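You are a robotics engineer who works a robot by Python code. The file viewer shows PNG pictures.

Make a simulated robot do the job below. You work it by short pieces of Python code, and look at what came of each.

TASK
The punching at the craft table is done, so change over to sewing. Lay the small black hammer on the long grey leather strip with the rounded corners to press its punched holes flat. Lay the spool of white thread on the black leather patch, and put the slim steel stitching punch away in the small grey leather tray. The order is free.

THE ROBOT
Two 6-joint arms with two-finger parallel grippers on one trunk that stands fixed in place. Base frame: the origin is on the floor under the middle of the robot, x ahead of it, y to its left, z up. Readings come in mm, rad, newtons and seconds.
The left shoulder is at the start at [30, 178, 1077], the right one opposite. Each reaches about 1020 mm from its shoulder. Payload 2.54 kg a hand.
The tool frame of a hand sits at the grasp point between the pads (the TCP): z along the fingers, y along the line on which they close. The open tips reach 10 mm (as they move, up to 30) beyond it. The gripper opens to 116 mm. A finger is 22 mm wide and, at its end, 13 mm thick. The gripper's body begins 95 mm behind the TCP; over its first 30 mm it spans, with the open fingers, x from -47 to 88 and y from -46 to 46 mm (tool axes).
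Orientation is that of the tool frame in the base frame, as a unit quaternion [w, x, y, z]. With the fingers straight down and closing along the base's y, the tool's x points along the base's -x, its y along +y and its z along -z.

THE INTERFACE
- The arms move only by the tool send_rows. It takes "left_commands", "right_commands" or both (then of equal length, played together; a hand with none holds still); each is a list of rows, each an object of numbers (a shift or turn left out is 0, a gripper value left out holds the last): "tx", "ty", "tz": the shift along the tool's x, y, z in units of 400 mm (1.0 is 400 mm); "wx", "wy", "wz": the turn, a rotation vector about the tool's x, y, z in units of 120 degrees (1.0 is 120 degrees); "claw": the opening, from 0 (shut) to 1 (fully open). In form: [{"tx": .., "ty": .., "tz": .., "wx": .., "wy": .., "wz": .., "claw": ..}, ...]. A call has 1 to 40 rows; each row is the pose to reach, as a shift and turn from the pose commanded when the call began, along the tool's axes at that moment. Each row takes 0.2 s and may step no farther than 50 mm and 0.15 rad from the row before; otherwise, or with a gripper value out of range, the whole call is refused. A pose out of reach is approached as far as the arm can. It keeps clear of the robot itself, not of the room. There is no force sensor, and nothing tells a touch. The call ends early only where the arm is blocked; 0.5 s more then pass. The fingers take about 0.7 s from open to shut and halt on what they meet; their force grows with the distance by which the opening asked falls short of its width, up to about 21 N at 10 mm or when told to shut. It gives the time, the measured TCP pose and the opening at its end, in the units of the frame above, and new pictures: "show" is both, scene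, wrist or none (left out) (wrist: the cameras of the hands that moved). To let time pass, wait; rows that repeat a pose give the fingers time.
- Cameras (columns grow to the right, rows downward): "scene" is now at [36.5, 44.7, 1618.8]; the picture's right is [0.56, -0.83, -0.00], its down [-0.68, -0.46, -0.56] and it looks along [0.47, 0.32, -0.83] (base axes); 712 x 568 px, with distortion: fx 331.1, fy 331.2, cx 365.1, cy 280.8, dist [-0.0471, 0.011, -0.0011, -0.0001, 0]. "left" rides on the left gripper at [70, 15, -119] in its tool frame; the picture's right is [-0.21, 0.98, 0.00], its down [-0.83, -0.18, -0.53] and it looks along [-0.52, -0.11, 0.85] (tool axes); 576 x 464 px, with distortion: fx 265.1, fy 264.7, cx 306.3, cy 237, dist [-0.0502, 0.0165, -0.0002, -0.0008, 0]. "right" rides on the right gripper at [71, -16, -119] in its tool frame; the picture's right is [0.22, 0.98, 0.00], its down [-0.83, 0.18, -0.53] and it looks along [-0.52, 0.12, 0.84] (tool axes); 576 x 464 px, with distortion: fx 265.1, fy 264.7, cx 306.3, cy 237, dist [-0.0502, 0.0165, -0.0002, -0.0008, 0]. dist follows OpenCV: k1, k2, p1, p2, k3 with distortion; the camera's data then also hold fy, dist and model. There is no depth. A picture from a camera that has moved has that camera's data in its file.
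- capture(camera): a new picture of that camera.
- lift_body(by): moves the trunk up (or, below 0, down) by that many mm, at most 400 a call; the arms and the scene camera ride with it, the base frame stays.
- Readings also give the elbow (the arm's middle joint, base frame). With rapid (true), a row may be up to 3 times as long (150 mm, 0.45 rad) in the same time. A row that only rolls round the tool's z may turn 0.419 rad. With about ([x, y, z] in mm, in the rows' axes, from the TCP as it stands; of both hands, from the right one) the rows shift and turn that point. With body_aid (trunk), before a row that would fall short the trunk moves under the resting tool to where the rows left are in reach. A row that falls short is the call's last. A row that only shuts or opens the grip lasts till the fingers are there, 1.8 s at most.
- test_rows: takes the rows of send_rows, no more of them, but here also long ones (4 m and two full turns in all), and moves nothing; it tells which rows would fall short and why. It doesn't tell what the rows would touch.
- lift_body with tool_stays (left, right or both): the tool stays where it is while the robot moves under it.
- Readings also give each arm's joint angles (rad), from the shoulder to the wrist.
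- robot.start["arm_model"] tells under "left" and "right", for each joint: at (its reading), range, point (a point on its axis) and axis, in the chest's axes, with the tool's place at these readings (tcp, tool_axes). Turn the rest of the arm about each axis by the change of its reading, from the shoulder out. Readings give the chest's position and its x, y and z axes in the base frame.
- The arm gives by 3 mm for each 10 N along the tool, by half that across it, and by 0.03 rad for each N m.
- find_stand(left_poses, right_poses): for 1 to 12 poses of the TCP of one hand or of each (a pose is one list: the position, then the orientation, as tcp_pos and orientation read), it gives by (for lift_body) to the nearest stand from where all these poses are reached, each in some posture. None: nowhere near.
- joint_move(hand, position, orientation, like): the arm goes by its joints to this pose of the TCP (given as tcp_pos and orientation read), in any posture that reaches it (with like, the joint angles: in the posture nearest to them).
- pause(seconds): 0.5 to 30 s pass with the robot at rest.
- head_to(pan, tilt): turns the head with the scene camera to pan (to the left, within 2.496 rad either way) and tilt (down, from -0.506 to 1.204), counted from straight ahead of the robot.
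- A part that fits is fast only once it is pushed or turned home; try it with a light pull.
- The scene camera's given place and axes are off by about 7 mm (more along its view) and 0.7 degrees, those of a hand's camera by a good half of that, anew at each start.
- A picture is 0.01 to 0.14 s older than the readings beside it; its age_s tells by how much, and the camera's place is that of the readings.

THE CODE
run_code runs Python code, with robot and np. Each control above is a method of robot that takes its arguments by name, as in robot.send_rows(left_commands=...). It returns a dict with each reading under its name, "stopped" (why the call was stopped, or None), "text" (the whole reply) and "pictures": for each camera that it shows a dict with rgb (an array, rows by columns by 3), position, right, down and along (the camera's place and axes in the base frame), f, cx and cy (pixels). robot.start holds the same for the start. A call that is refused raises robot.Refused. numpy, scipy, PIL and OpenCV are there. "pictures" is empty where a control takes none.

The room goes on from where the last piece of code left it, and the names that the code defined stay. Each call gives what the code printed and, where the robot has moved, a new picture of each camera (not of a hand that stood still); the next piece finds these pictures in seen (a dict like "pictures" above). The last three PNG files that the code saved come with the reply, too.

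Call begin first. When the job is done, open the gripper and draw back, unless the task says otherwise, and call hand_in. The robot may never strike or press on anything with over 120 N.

Request:
begin()

```text
The code runs in /workdir/runs/start0.
time: 0.0
left_tcp_pos: [272.2, 409.6, 973.6]
left_orientation: [0.0, 0.0, 1.0, -0.001]
left_width: 116.2
left_joint angles: [0.768, -0.051, 0.0, 2.267, 0.0, 1.569, -0.768]
left_elbow: [14.9, 166.7, 1428.2]
right_tcp_pos: [552.9, 84.9, 973.4]
right_orientation: [-0.002, 0.0, 1.0, -0.002]
right_width: 115.9
right_joint angles: [-0.466, 0.579, 0.0, 2.053, 0.0, 1.569, 0.466]
right_elbow: [204.7, -91.4, 1370.2]
trunk travel left (down, up): [-125.0, 415.0]
chest position: [1.8, 2.1, 1076.0]
chest axes: [[1.0, 0.0004, -0.0022], [-0.0004, 1.0, -0.0012], [0.0022, 0.0013, 1.0]]
head pan, tilt: [0.597, 0.97]
at 0 s; pictures: scene, right, left
```

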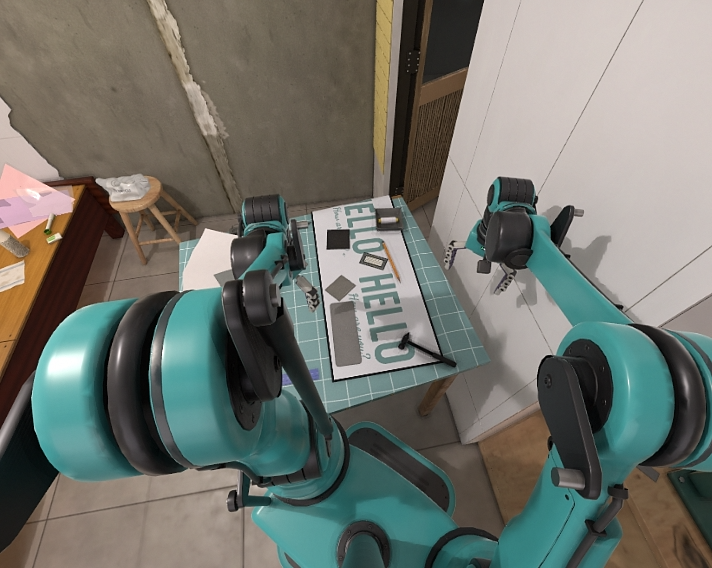

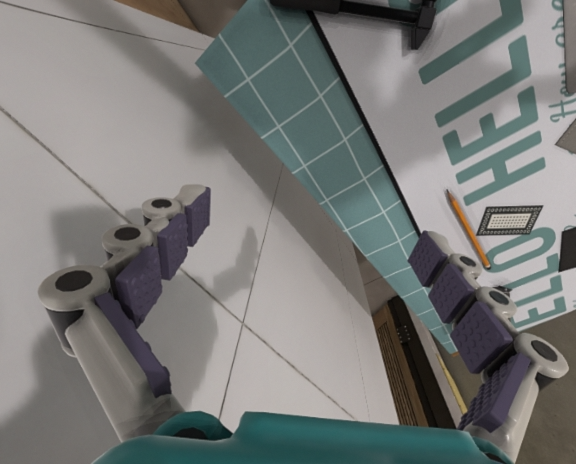

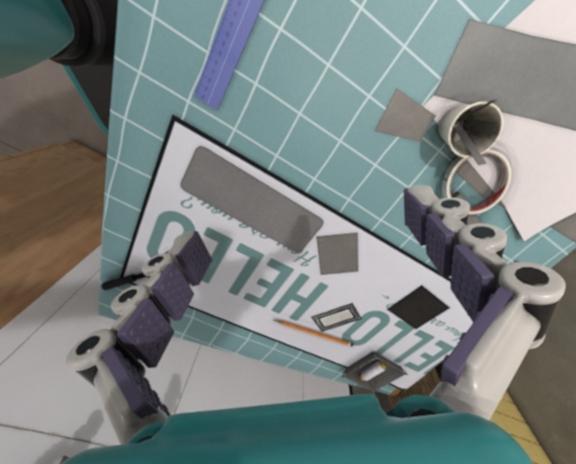

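```python
from PIL import Image
import cv2
s=robot.start
for k,v in s.items():
    if k not in('pictures','text'): print(k,v)
for k,p in s['pictures'].items():
    print(k,{a:b for a,b in p.items() if a!='rgb'})
im=Image.fromarray(s['pictures']['scene']['rgb'])
im.crop((160,170,520,430)).resize((1440,1040),Image.LANCZOS).save('a.png')
Image.fromarray(s['pictures']['left']['rgb']).resize((1440,1160),Image.LANCZOS).save('b.png')
Image.fromarray(s['pictures']['right']['rgb']).resize((1440,1160),Image.LANCZOS).save('c.png')
```

```text
stopped None
time 0.0
left_tcp_pos [272.2, 409.6, 973.6]
left_orientation [0.0, 0.0, 1.0, -0.001]
left_width 116.2
left_joint angles [0.768, -0.051, 0.0, 2.267, 0.0, 1.569, -0.768]
left_elbow [14.9, 166.7, 1428.2]
right_tcp_pos [552.9, 84.9, 973.4]
right_orientation [-0.002, 0.0, 1.0, -0.002]
right_width 115.9
right_joint angles [-0.466, 0.579, 0.0, 2.053, 0.0, 1.569, 0.466]
right_elbow [204.7, -91.4, 1370.2]
trunk travel left (down, up) [-125.0, 415.0]
chest position [1.8, 2.1, 1076.0]
chest axes [[1.0, 0.0004, -0.0022], [-0.0004, 1.0, -0.0012], [0.0022, 0.0013, 1.0]]
head pan, tilt [0.597, 0.97]
arm_model {'left': {'at': [0.76847, -0.05079, 0.0, 2.26771, 0.0007, 1.56957, -0.76812], 'range': [[-2.25147, 2.25147], [-0.90757, 1.46608], [0.0, 0.0], [0.48869, 2.9147], [-2.86234, 2.86234], [-2.00713, 2.00713], [-3.00197, 3.00197]], 'point': [[28.0, 177.0, -162.2], [27.6, 176.8, 1.6], [23.5, 172.9, 107.5], [13.9, 163.8, 354.7], [194.3, 338.1, 145.8], [266.2, 407.6, 146.1], [266.5, 407.7, 81.1]], 'axis': [[-0.0022, -0.0012, 1.0], [0.0, 0.0, 0.0], [0.0, 0.0, 0.0], [0.0, 0.0, 0.0], [-0.7189, -0.6951, -0.0024], [-0.6951, 0.7189, -0.0014], [-0.0036, -0.0015, 1.0]], 'slides': [False, False, False, False, False, False, False], 'tcp': [267.1, 408.0, -98.9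], 'tool_axes': [[-1.0, -0.0004, -0.0036], [-0.0004, 1.0, 0.0015], [0.0036, 0.0015, -1.0]]}, 'right': {'at': [-0.4667, 0.5791, 0.0, 2.05233, -0.00035, 1.56957, 0.46635], 'range': [[-2.25147, 2.25147], [-0.90757, 1.46608], [0.0, 0.0], [0.48869, 2.9147], [-2.86234, 2.86234], [-2.00713, 2.00713], [-3.00197, 3.00197]], 'point': [[28.0, -179.3, -162.6], [27.6, -179.5, 1.2], [79.3, -153.5, 90.1], [199.8, -92.8, 297.6], [458.4, 37.6, 147.2], [547.7, 82.6, 147.4], [548.0, 82.7, 82.4]], 'axis': [[0.0022, 0.0012, -1.0], [0.0, 0.0, 0.0], [0.0, 0.0, 0.0], [0.0, 0.0, 0.0], [0.893, 0.45, 0.0025], [-0.45, 0.893, -0.0002], [0.0035, 0.0015, -1.0]], 'slides': [False, False, False, False, False, False, False], 'tcp': [548.6, 82.9, -97.6], 'tool_axes': [[-1.0, -0.0004, -0.0035], [-0.0004, 1.0, 0.0015], [0.0035, 0.0015, -1.0]]}}
scene {'position': array([  36.5,   44.7, 1618.8]), 'right': array([ 5.617e-01, -8.273e-01, -2.000e-04]), 'down': array([-0.6836, -0.464 , -0.5634]), 'along': array([ 0.466 ,  0.3166, -0.8262]), 'f': 331.1, 'cx': 365.1, 'cy': 280.8, 'fy': 331.2, 'dist': array([-0.0471,  0.011 , -0.0011, -0.0001,  0.    ]), 'model': 'radial', 'age_s': 0.026}
right {'position': array([ 482.4,   69.7, 1094.2]), 'right': array([-0.2157,  0.9764, -0.002 ]), 'down': array([0.8263, 0.1835, 0.5324]), 'along': array([ 0.5203,  0.1132, -0.8464]), 'f': 265.1, 'cx': 306.3, 'cy': 237.0, 'fy': 264.7, 'dist': array([-0.0502,  0.0165, -0.0002, -0.0008,  0.    ]), 'model': 'radial', 'age_s': 0.051}
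left {'position': array([ 201.2,  426.4, 1091.8]), 'right': array([ 0.2148,  0.9767, -0.0026]), 'down': array([ 0.8255, -0.1801,  0.535 ]), 'along': array([ 0.522 , -0.1171, -0.8449]), 'f': 265.1, 'cx': 306.3, 'cy': 237.0, 'fy': 264.7, 'dist': array([-0.0502,  0.0165, -0.0002, -0.0008,  0.    ]), 'model': 'radial', 'age_s': 0.049}
at 0 s; pictures: a.png, b.png, c.png
```

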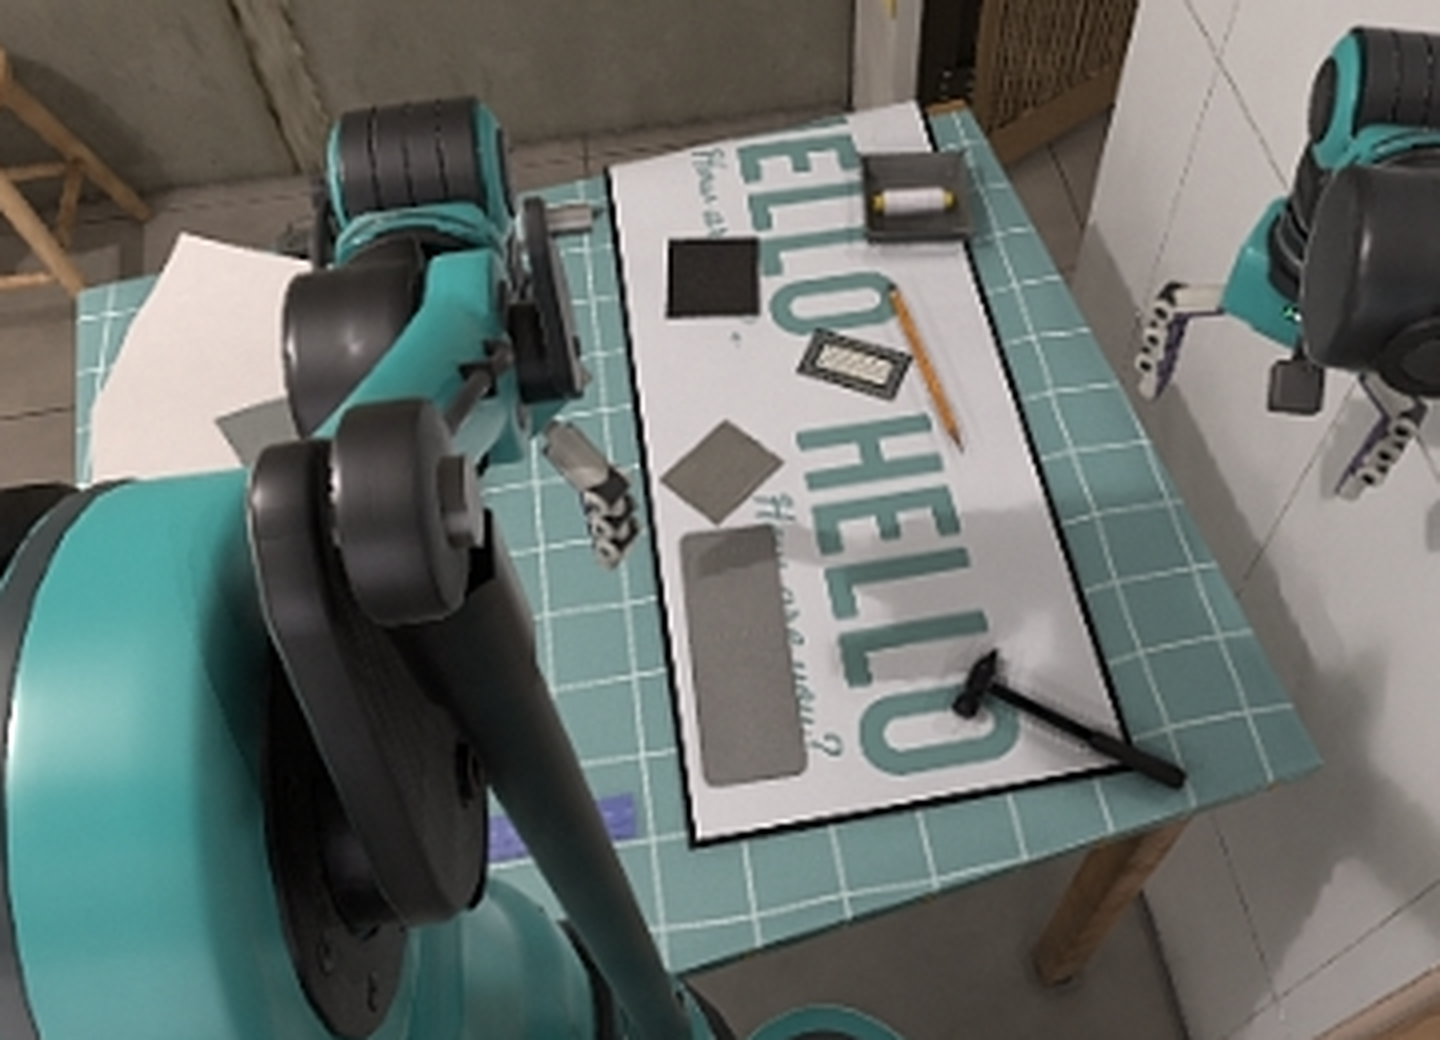

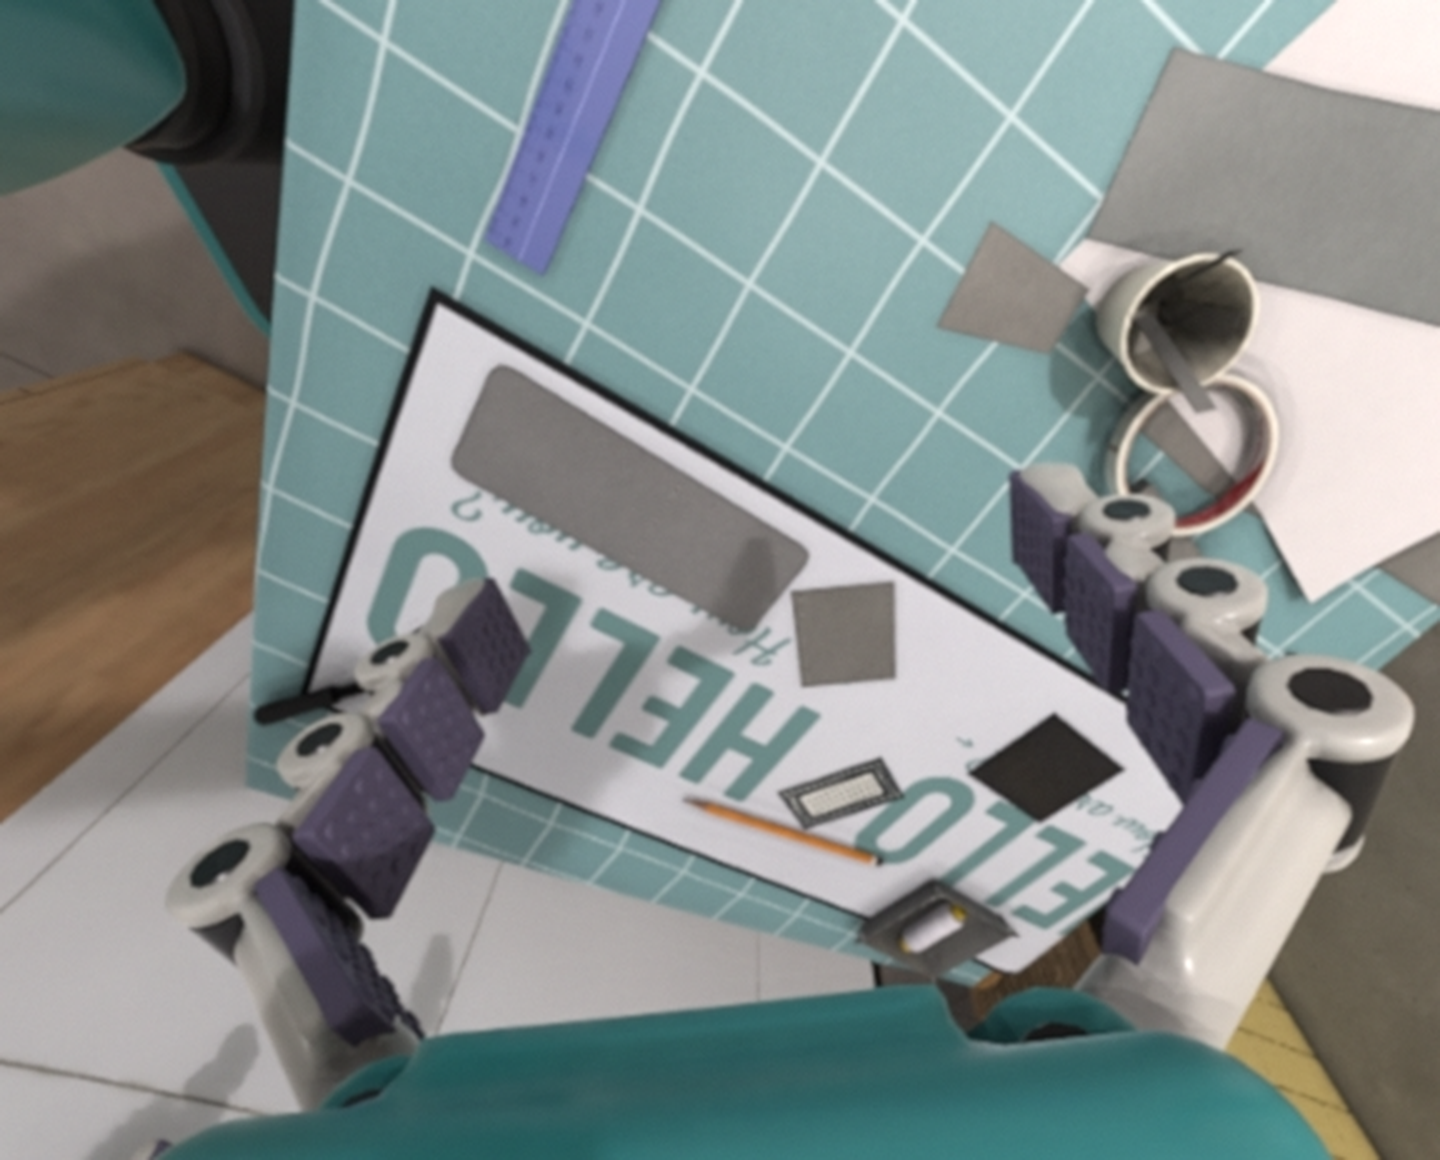

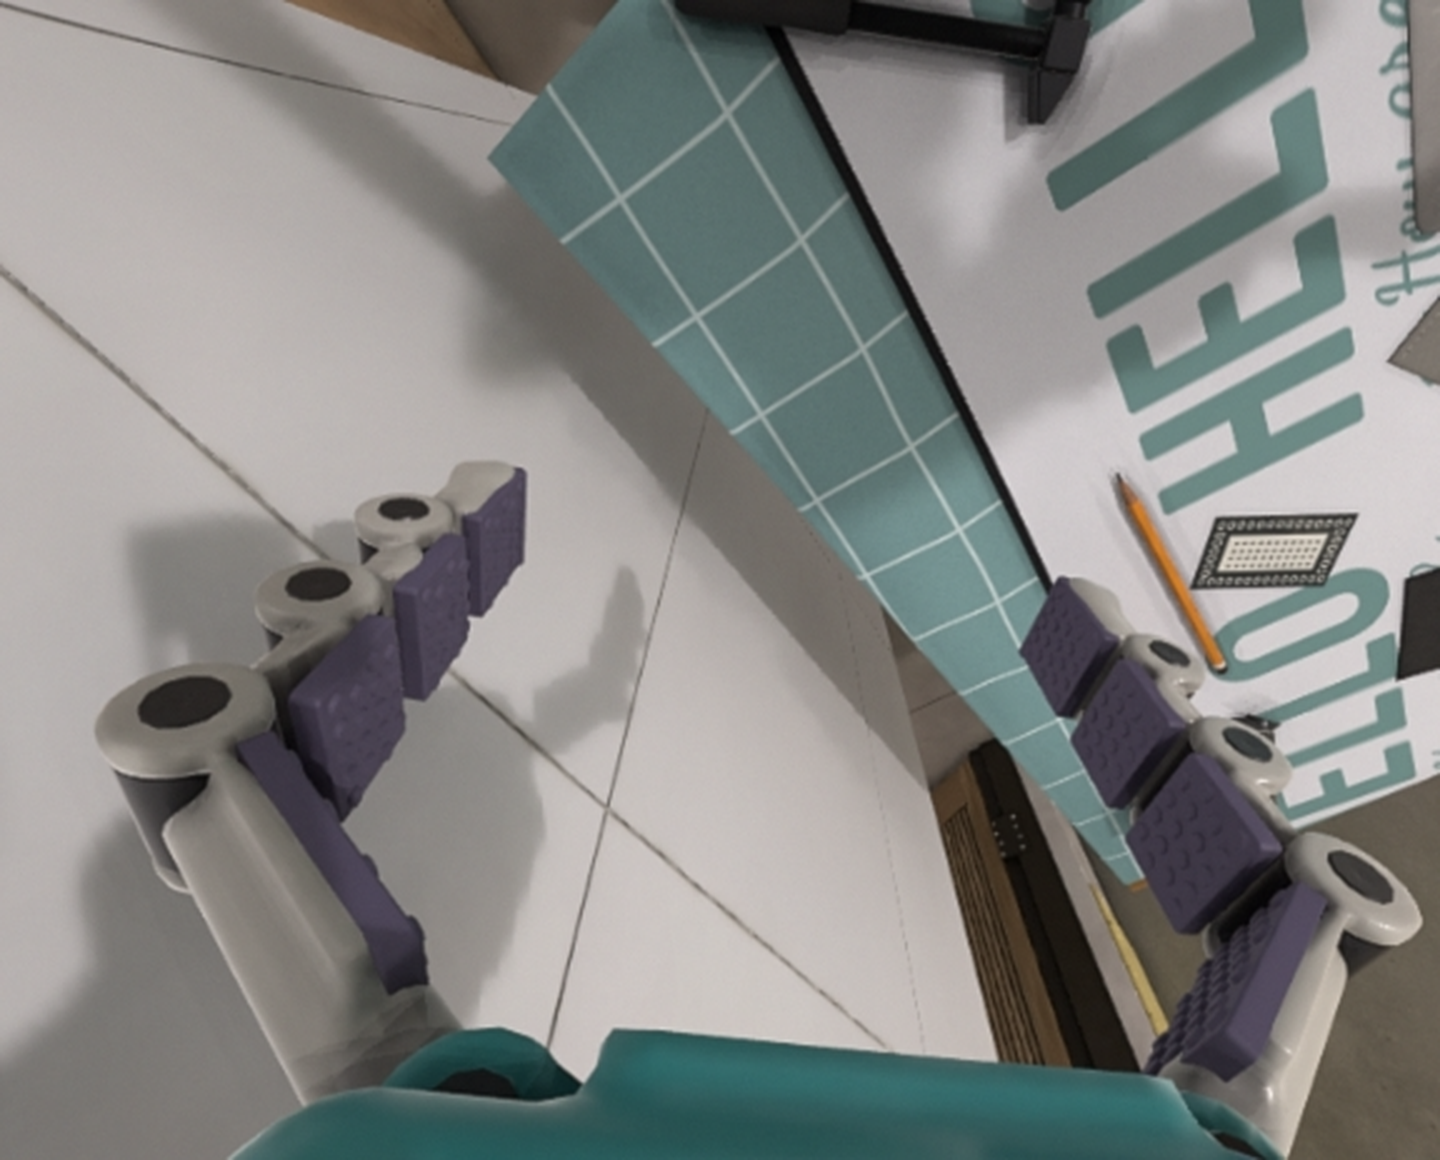

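```python
from scipy.spatial.transform import Rotation as Rot
def ray(p,u,v):
    K=np.array([[p['f'],0,p['cx']],[0,p['fy'],p['cy']],[0,0,1.]])
    xy=cv2.undistortPointsIter(np.array([[[u,v]]],float),K,np.array(p['dist'],float),None,None,(3,100,1e-9)).ravel()
    d=xy[0]*np.array(p['right'])+xy[1]*np.array(p['down'])+np.array(p['along'])
    return np.array(p['position'],float),d/np.linalg.norm(d)
def onz(p,u,v,z):
    o,d=ray(p,u,v); return o+d*(z-o[2])/d[2]
def tri(*obs):
    A=np.zeros((3,3));b=np.zeros(3);rs=[]
    for p,u,v in obs:
        o,d=ray(p,u,v);M=np.eye(3)-np.outer(d,d);A+=M;b+=M@o;rs.append((o,d))
    x=np.linalg.solve(A,b)
    return x.round(1),[round(float(np.linalg.norm(np.cross(x-o,d))),1) for o,d in rs]
def proj(p,X):
    X=np.atleast_2d(np.array(X,float))-np.array(p['position'])
    c=np.stack([X@p['right'],X@p['down'],X@p['along']],1)
    K=np.array([[p['f'],0,p['cx']],[0,p['fy'],p['cy']],[0,0,1.]])
    uv,_=cv2.projectPoints(c,np.zeros(3),np.zeros(3),K,np.array(p['dist'],float))
    return uv.reshape(-1,2)
S0=s['pictures']['scene'];L0=s['pictures']['left'];R0=s['pictures']['right']
def sc(u,v): return (S0,160+(u+.5)/4-.5,170+(v+.5)/4-.5)
def lf(u,v): return (L0,(u+.5)/2.5-.5,(v+.5)/2.5-.5)
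def rt(u,v): return (R0,(u+.5)/2.5-.5,(v+.5)/2.5-.5)
print('mat corner',tri(sc(692,848),lf(433,288)))
print('pencil tip',tri(sc(962,450),lf(685,800),rt(1118,472)))
print('card',tri(sc(893,401),lf(808,829),rt(1191,588)))
print('card2',tri(sc(817,328),lf(883,758),rt(1358,513)))
print('table corner',tri(sc(1322,768),rt(488,158),lf(246,784)))
print('patch',tri(sc(667,318),lf(1054,713)))
print('spool',tri(sc(913,201),lf(933,928)))
```

```text
mat corner (array([208.9, 264.9, 760.5]), [0.6, 0.6])
pencil tip (array([572.6, 281.2, 761.8]), [4.4, 2.3, 2.5])
card (array([616.9, 362. , 754.3]), [21.9, 9.3, 13.1])
card2 (array([574.7, 430.8, 767.7]), [30.1, 16.6, 14.4])
table corner (array([499.1, -56.2, 746.7]), [1.6, 1.6, 1.1])
patch (array([560.9, 559. , 744.7]), [3.6, 3.6])
spool (array([781.5, 451.1, 762.9]), [2.4, 2.4])
at 0 s; pictures: none, as the robot has not moved
```

```python
from PIL import ImageDraw
def ortho(p,x0,x1,y0,y1,z,res=1.0,grid=100,name=None):
    # image: up = +x, left = +y
    xs=np.arange(x1,x0,-res);ys=np.arange(y1,y0,-res)
    X,Y=np.meshgrid(xs,ys,indexing='ij')
    P=np.stack([X.ravel(),Y.ravel(),np.full(X.size,z)],1)-np.array(p['position'])
    c=np.stack([P@p['right'],P@p['down'],P@p['along']],1)
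    ok=c[:,2]>1
    a=c[:,0]/np.maximum(c[:,2],1);b=c[:,1]/np.maximum(c[:,2],1);r2=a*a+b*b
    k1,k2,p1,p2,k3=p['dist'];f=1+k1*r2+k2*r2*r2
    u=p['f']*(a*f+2*p1*a*b+p2*(r2+2*a*a))+p['cx'];v=p['fy']*(b*f+p1*(r2+2*b*b)+2*p2*a*b)+p['cy']
    u[~ok]=-10
    img=cv2.remap(p['rgb'],u.reshape(X.shape).astype(np.float32),v.reshape(X.shape).astype(np.float32),cv2.INTER_CUBIC)
    im=Image.fromarray(img);d=ImageDraw.Draw(im,'RGBA')
    if grid:
        for x in np.arange(np.ceil(x0/grid)*grid,x1,grid):
            r=(x1-x)/res;d.line([(0,r),(im.width,r)],fill=(255,0,0,90));d.text((2,r+1),'x%d'%x,fill=(255,255,0,255))
        for y in np.arange(np.ceil(y0/grid)*grid,y1,grid):
            c_=(y1-y)/res;d.line([(c_,0),(c_,im.height)],fill=(255,0,0,90));d.text((c_+2,2),'y%d'%y,fill=(255,255,0,255))
    if name: im.save(name)
    return im
ortho(S0,-100,1000,-150,1050,755,1.0,name='a.png')
ortho(L0,-100,1000,-150,1050,755,1.0,name='b.png')
```

```text
at 0 s; pictures: a.png, b.png
```

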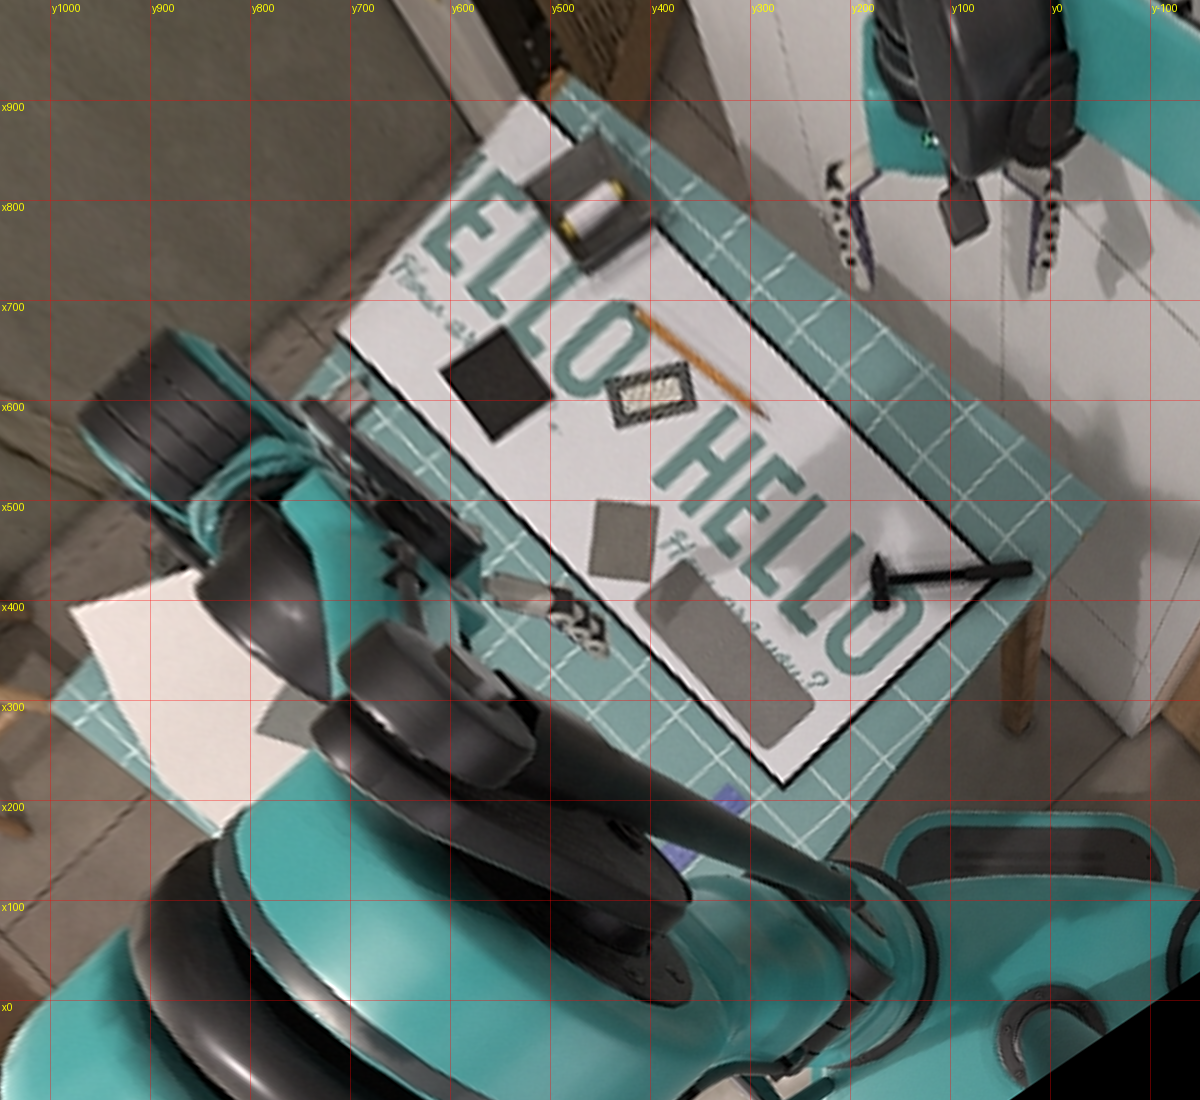

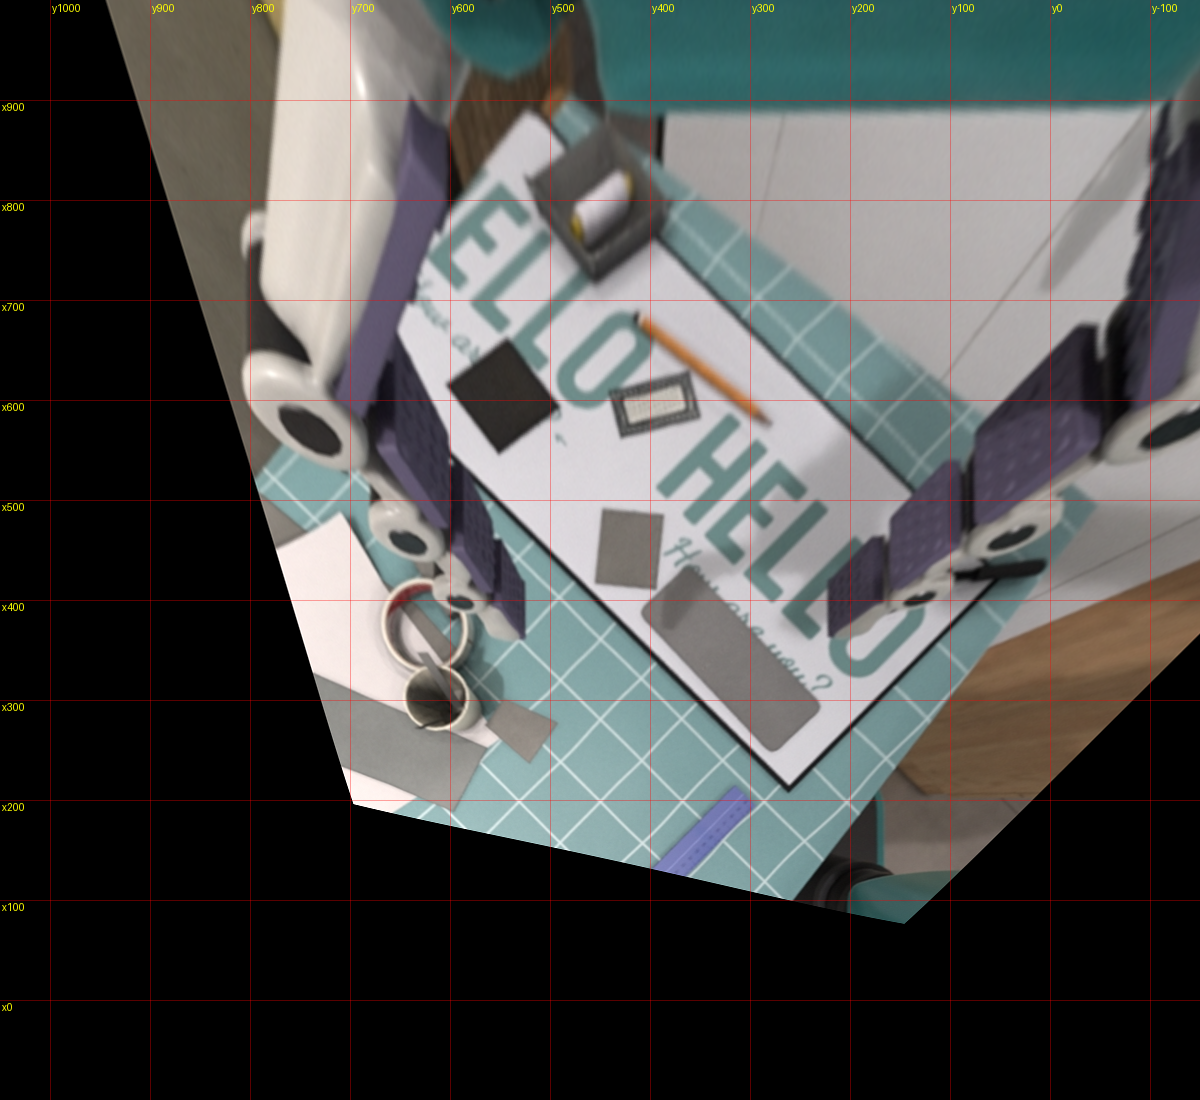

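```python
last=dict(robot.start)
def q2R(q): return Rot.from_quat([q[1],q[2],q[3],q[0]])
def R2q(R):
    q=R.as_quat();return [q[3],q[0],q[1],q[2]]
def meas(h): return np.array(last[h+'_tcp_pos'],float),q2R(last[h+'_orientation'])
cmd={h:meas(h) for h in('left','right')}
RD=Rot.from_matrix(np.array([[-1,0,0],[0,1,0],[0,0,-1.]]))
def down(yaw=0,pitch=0,roll=0):
    # yaw about base z (deg); pitch>0: fingers lean forward (toward -tool x)
    return Rot.from_euler('z',yaw,degrees=True)*Rot.from_euler('y',-pitch,degrees=True)*Rot.from_euler('x',roll,degrees=True)*RD
def mkrows(h,wps,step=30,astep=0.1,claw=None):
    p0,R0_=cmd[h];rows=[];pa,Ra=p0,R0_
    for pb,Rb in wps:
        pb=np.array(pb,float) if pb is not None else pa
        Rb=Rb if Rb is not None else Ra
        rv=(Ra.inv()*Rb).as_rotvec()
        n=int(max(1,np.ceil(np.linalg.norm(pb-pa)/step),np.ceil(np.linalg.norm(rv)/astep)))
        for i in range(1,n+1):
            t=i/n;p=pa+(pb-pa)*t;R=Ra*Rot.from_rotvec(rv*t)
            d=R0_.inv().apply(p-p0)/400;w=(R0_.inv()*R).as_rotvec()/np.radians(120)
            r=dict(tx=d[0],ty=d[1],tz=d[2],wx=w[0],wy=w[1],wz=w[2])
            r={k:float(v) for k,v in r.items()}
            if claw is not None:r['claw']=float(claw)
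            rows.append(r)
        pa,Ra=pb,Rb
    return rows,(pa,Ra)
def report(h):
    p,R=meas(h);e=(cmd[h][1].inv()*R).as_rotvec()
    print(h,'t',last['time'],'pos',p,'err',(p-cmd[h][0]).round(1),'rot err',e.round(3),'w',last[h+'_width'],'j',last[h+'_joint angles'],'chest z',last['chest position'][2],'stopped',last['stopped'])
def path(h,wps,step=30,astep=0.1,claw=None,show='none',**kw):
    global last
    rows,end=mkrows(h,wps,step,astep,claw)
    r=robot.send_rows(**{h+'_commands':rows},show=show,**kw)
    last=r;cmd[h]=end
    report(h)
    if r['stopped'] or np.linalg.norm(meas(h)[0]-end[0])>8:
        print('!!',r['text']);cmd[h]=meas(h);raise RuntimeError('short')
    return r
def move(h,p=None,R=None,**kw): return path(h,[(p,R)],**kw)
def test(h,wps,step=45,astep=0.14):
    rows,end=mkrows(h,wps,step,astep)
    r=robot.test_rows(**{h+'_commands':rows});print(r['text'] if isinstance(r,dict) else r)
def grip(h,c,n=1):
    global last
    last=robot.send_rows(**{h+'_commands':[{'claw':float(c)}]*n});report(h)
def cap(c):
    r=robot.capture(camera=c);return r['pictures'][c]
def big(p,name,box=None,k=2.5,gamma=1):
    a=p['rgb']
    if gamma!=1:a=(255*(a/255.)**gamma).astype(np.uint8)
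    im=Image.fromarray(a)
    if box: im=im.crop(box)
    im=im.resize((int(im.width*k),int(im.height*k)),Image.BICUBIC)
    if box:
        d=ImageDraw.Draw(im)
        for u in range(int(np.ceil(box[0]/10)*10),box[2],10):
            x=(u-box[0]+.5)*k;d.line([(x,0),(x,8)],fill=(255,0,0));d.text((x+2,8),str(u),fill=(255,0,0)) if u%20==0 else None
        for v in range(int(np.ceil(box[1]/10)*10),box[3],10):
            y=(v-box[1]+.5)*k;d.line([(0,y),(8,y)],fill=(255,0,0));d.text((10,y-5),str(v),fill=(255,0,0)) if v%20==0 else None
    im.save(name)
test('left',[((200,560,1000),down(0))])
move('left',(200,560,1000),down(0))
L1=cap('left');big(L1,'a.png')
```

```text
every row is in reach
left t 2.8 pos [ 199.2  559.2 1001.5] err [-0.8 -0.8  1.5] rot err [0.002 0.002 0.   ] w 116.2 j [1.159, 0.117, 0.0, 2.15, 0.0, 1.571, -1.157] chest z 1076.0 stopped None
at 3 s; pictures: scene, left, a.png
```

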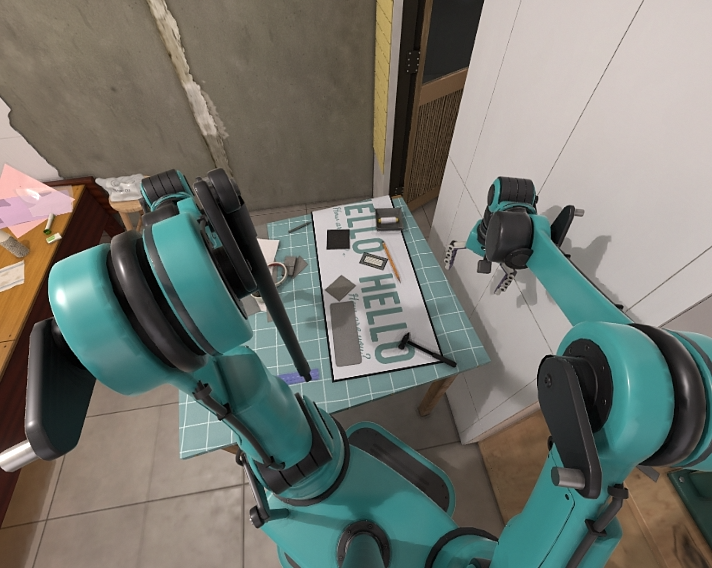

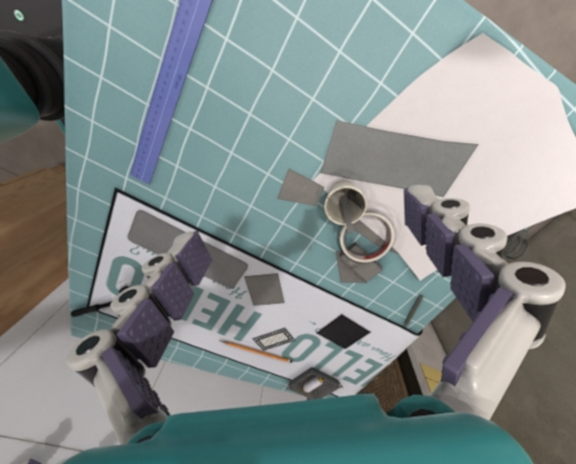

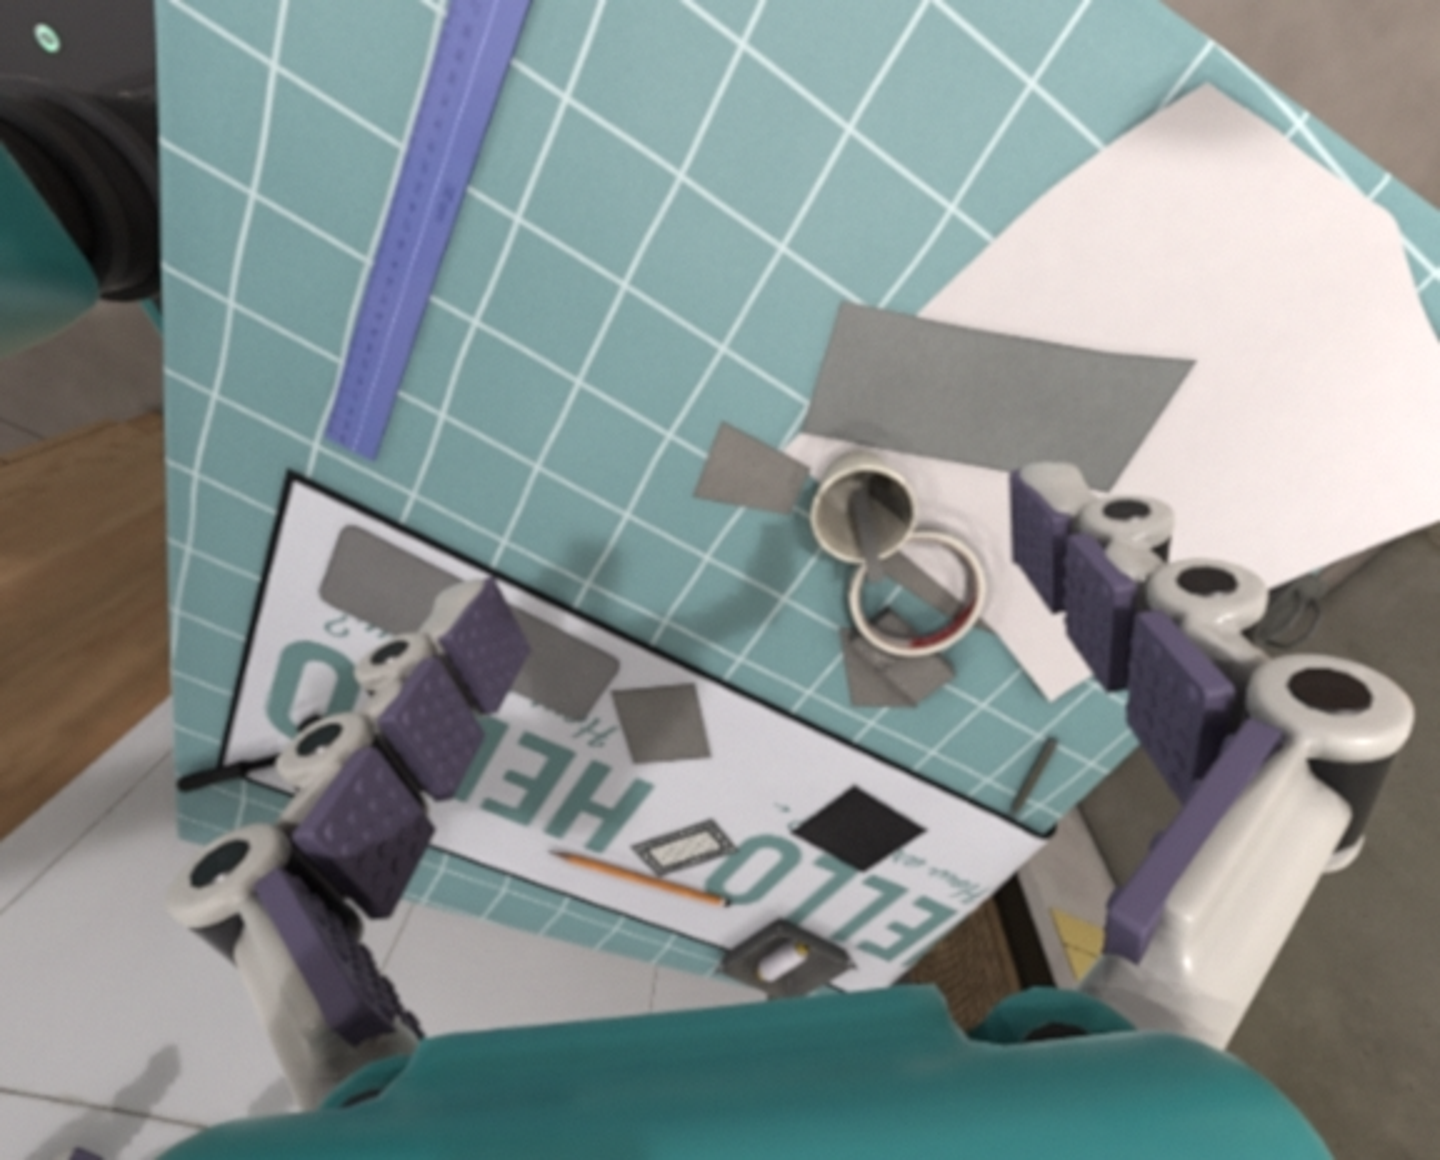

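```python
S1=seen['scene']
print(onz(L1,1052/2.5,740/2.5,752),onz(L1,1016/2.5,808/2.5,752))
test('left',[((520,680,1000),down(0)),((520,680,900),down(0))])
path('left',[((520,680,1000),down(0)),((520,680,900),down(0))])
L2=cap('left');big(L2,'a.png')
big(S1,'b.png',(230,180,430,320),6)
```

```text
[533.58078849 711.93820678 752.        ] [608.06132615 683.73140759 752.        ]
every row is in reach
left t 6.6 pos [517.3 680.3 903.3] err [-2.7  0.3  3.3] rot err [0.002 0.002 0.   ] w 116.2 j [0.801, 0.977, 0.0, 1.955, 0.0, 1.569, -0.801] chest z 1075.2 stopped None
at 7 s; pictures: scene, left, a.png, b.png
```

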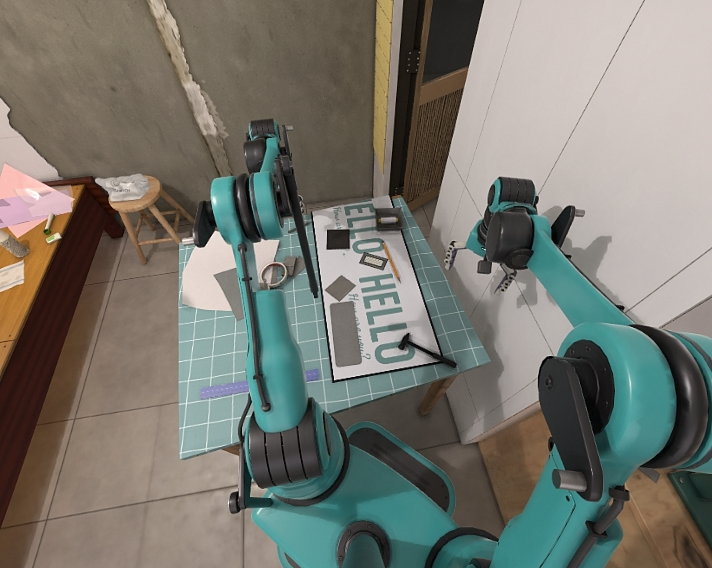

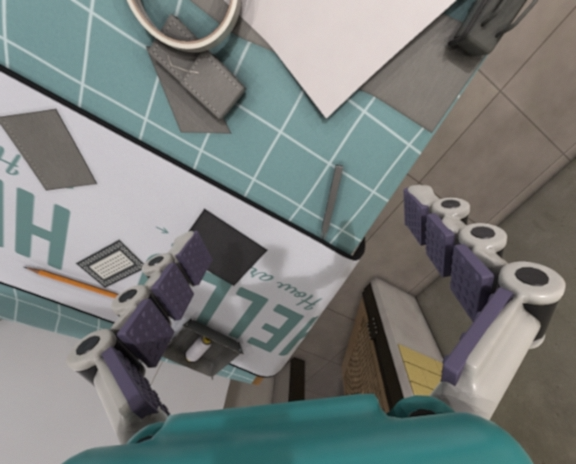

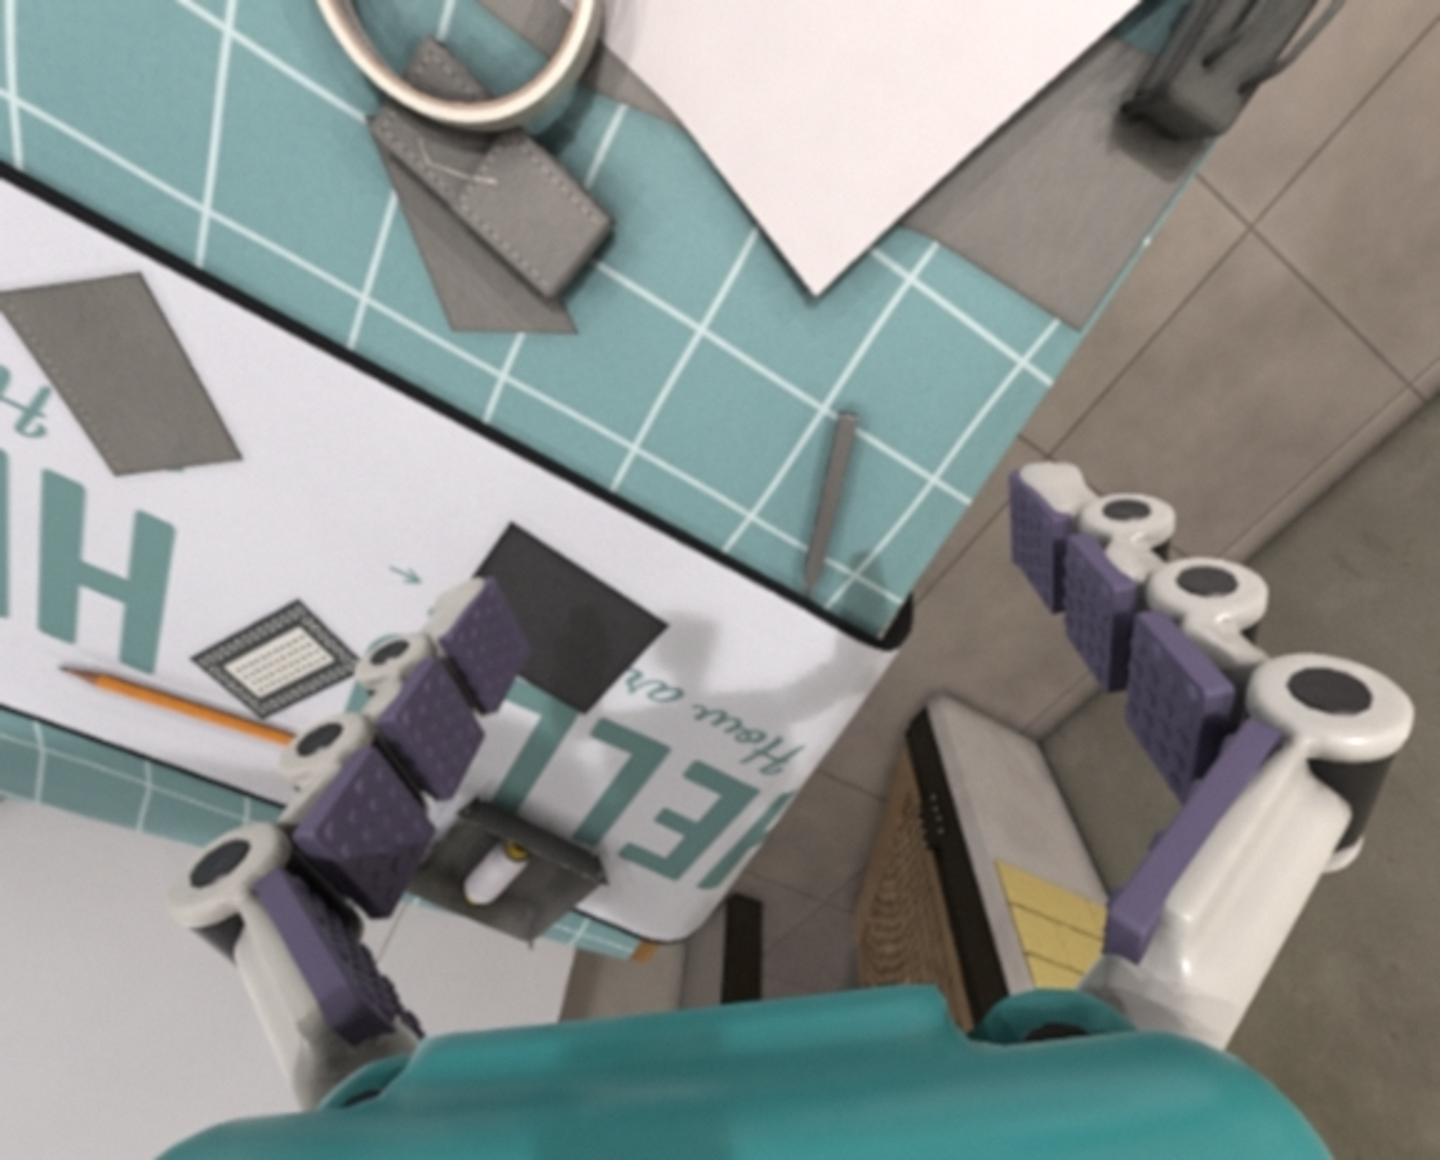

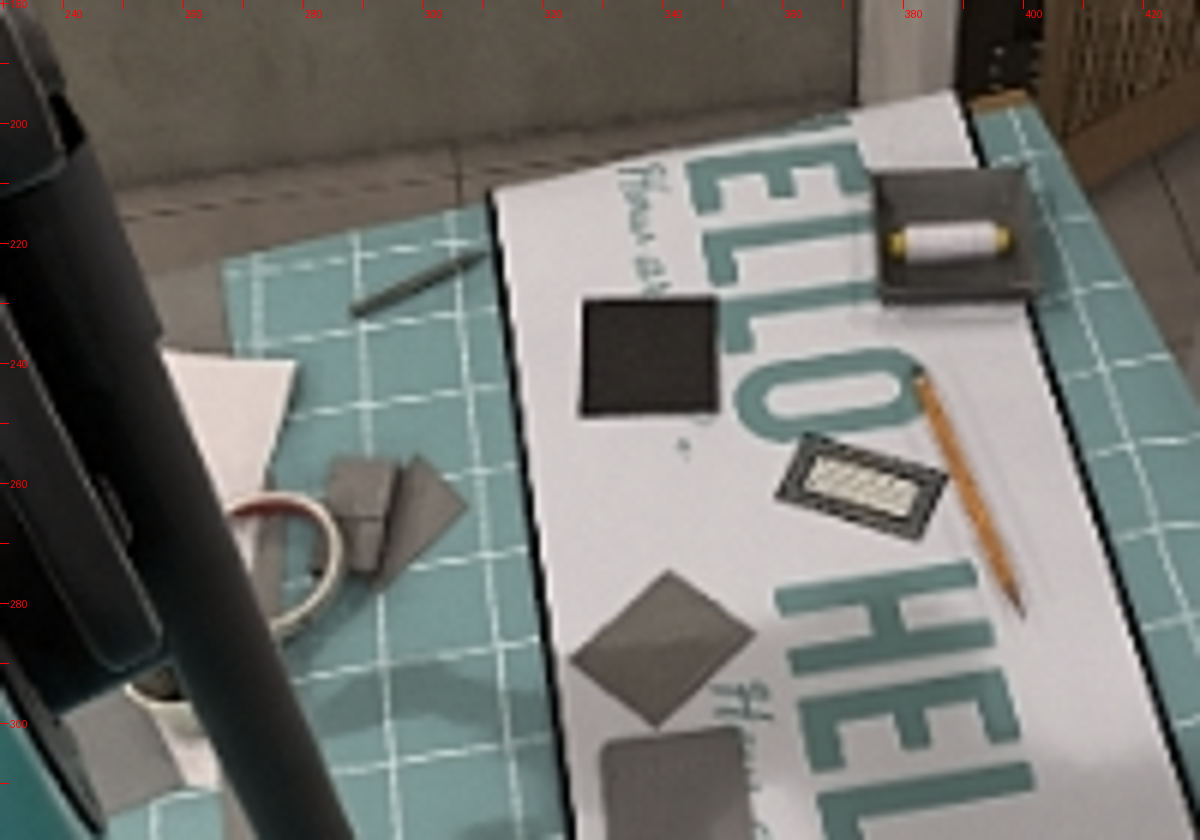

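```python
def P(p,u,v,k=2.5,box=(0,0)): return (p,box[0]+(u+.5)/k-.5,box[1]+(v+.5)/k-.5)
print('butt',tri(P(L2,848,412),P(L1,1052,740),P(S1,353,313,6,(230,180))))
print('tip',tri(P(L2,812,592),P(L1,1016,808),P(S1,489,253,6,(230,180))))
print('patch',tri(P(L2,512,521),P(L1,855,784),P(L0,1054,713)))
print('patch',tri(P(L2,668,625),P(L1,928,829),P(L0,1124,768)))
print('grey',tri(P(L2,140,272),P(L1,695,683),P(L0,893,582)))
print('grey',tri(P(L2,243,459),P(L1,711,757),P(L0,896,678)))
move('left',(560,700,830),down(-20))
L3=cap('left');big(L3,'a.png')
```

```text
butt (array([534.5, 710.3, 757.1]), [3.6, 5.0, 8.2])
tip (array([623.5, 682.8, 745.9]), [5.5, 6.2, 8.5])
patch (array([549.2, 553.6, 752.1]), [1.1, 1.8, 0.8])
patch (array([619.1, 606.7, 751.6]), [1.7, 2.0, 0.6])
grey (array([420. , 455.9, 751.3]), [1.1, 1.5, 0.5])
grey (array([494.7, 448.7, 751.8]), [1.1, 0.9, 0.2])
left t 8.1 pos [560.2 696.9 830.9] err [ 0.2 -3.1  0.9] rot err [0.007 0.003 0.003] w 116.2 j [0.777, 1.23, 0.0, 1.929, 0.002, 1.571, -1.129] chest z 1075.2 stopped None
at 8 s; pictures: scene, left, a.png
```

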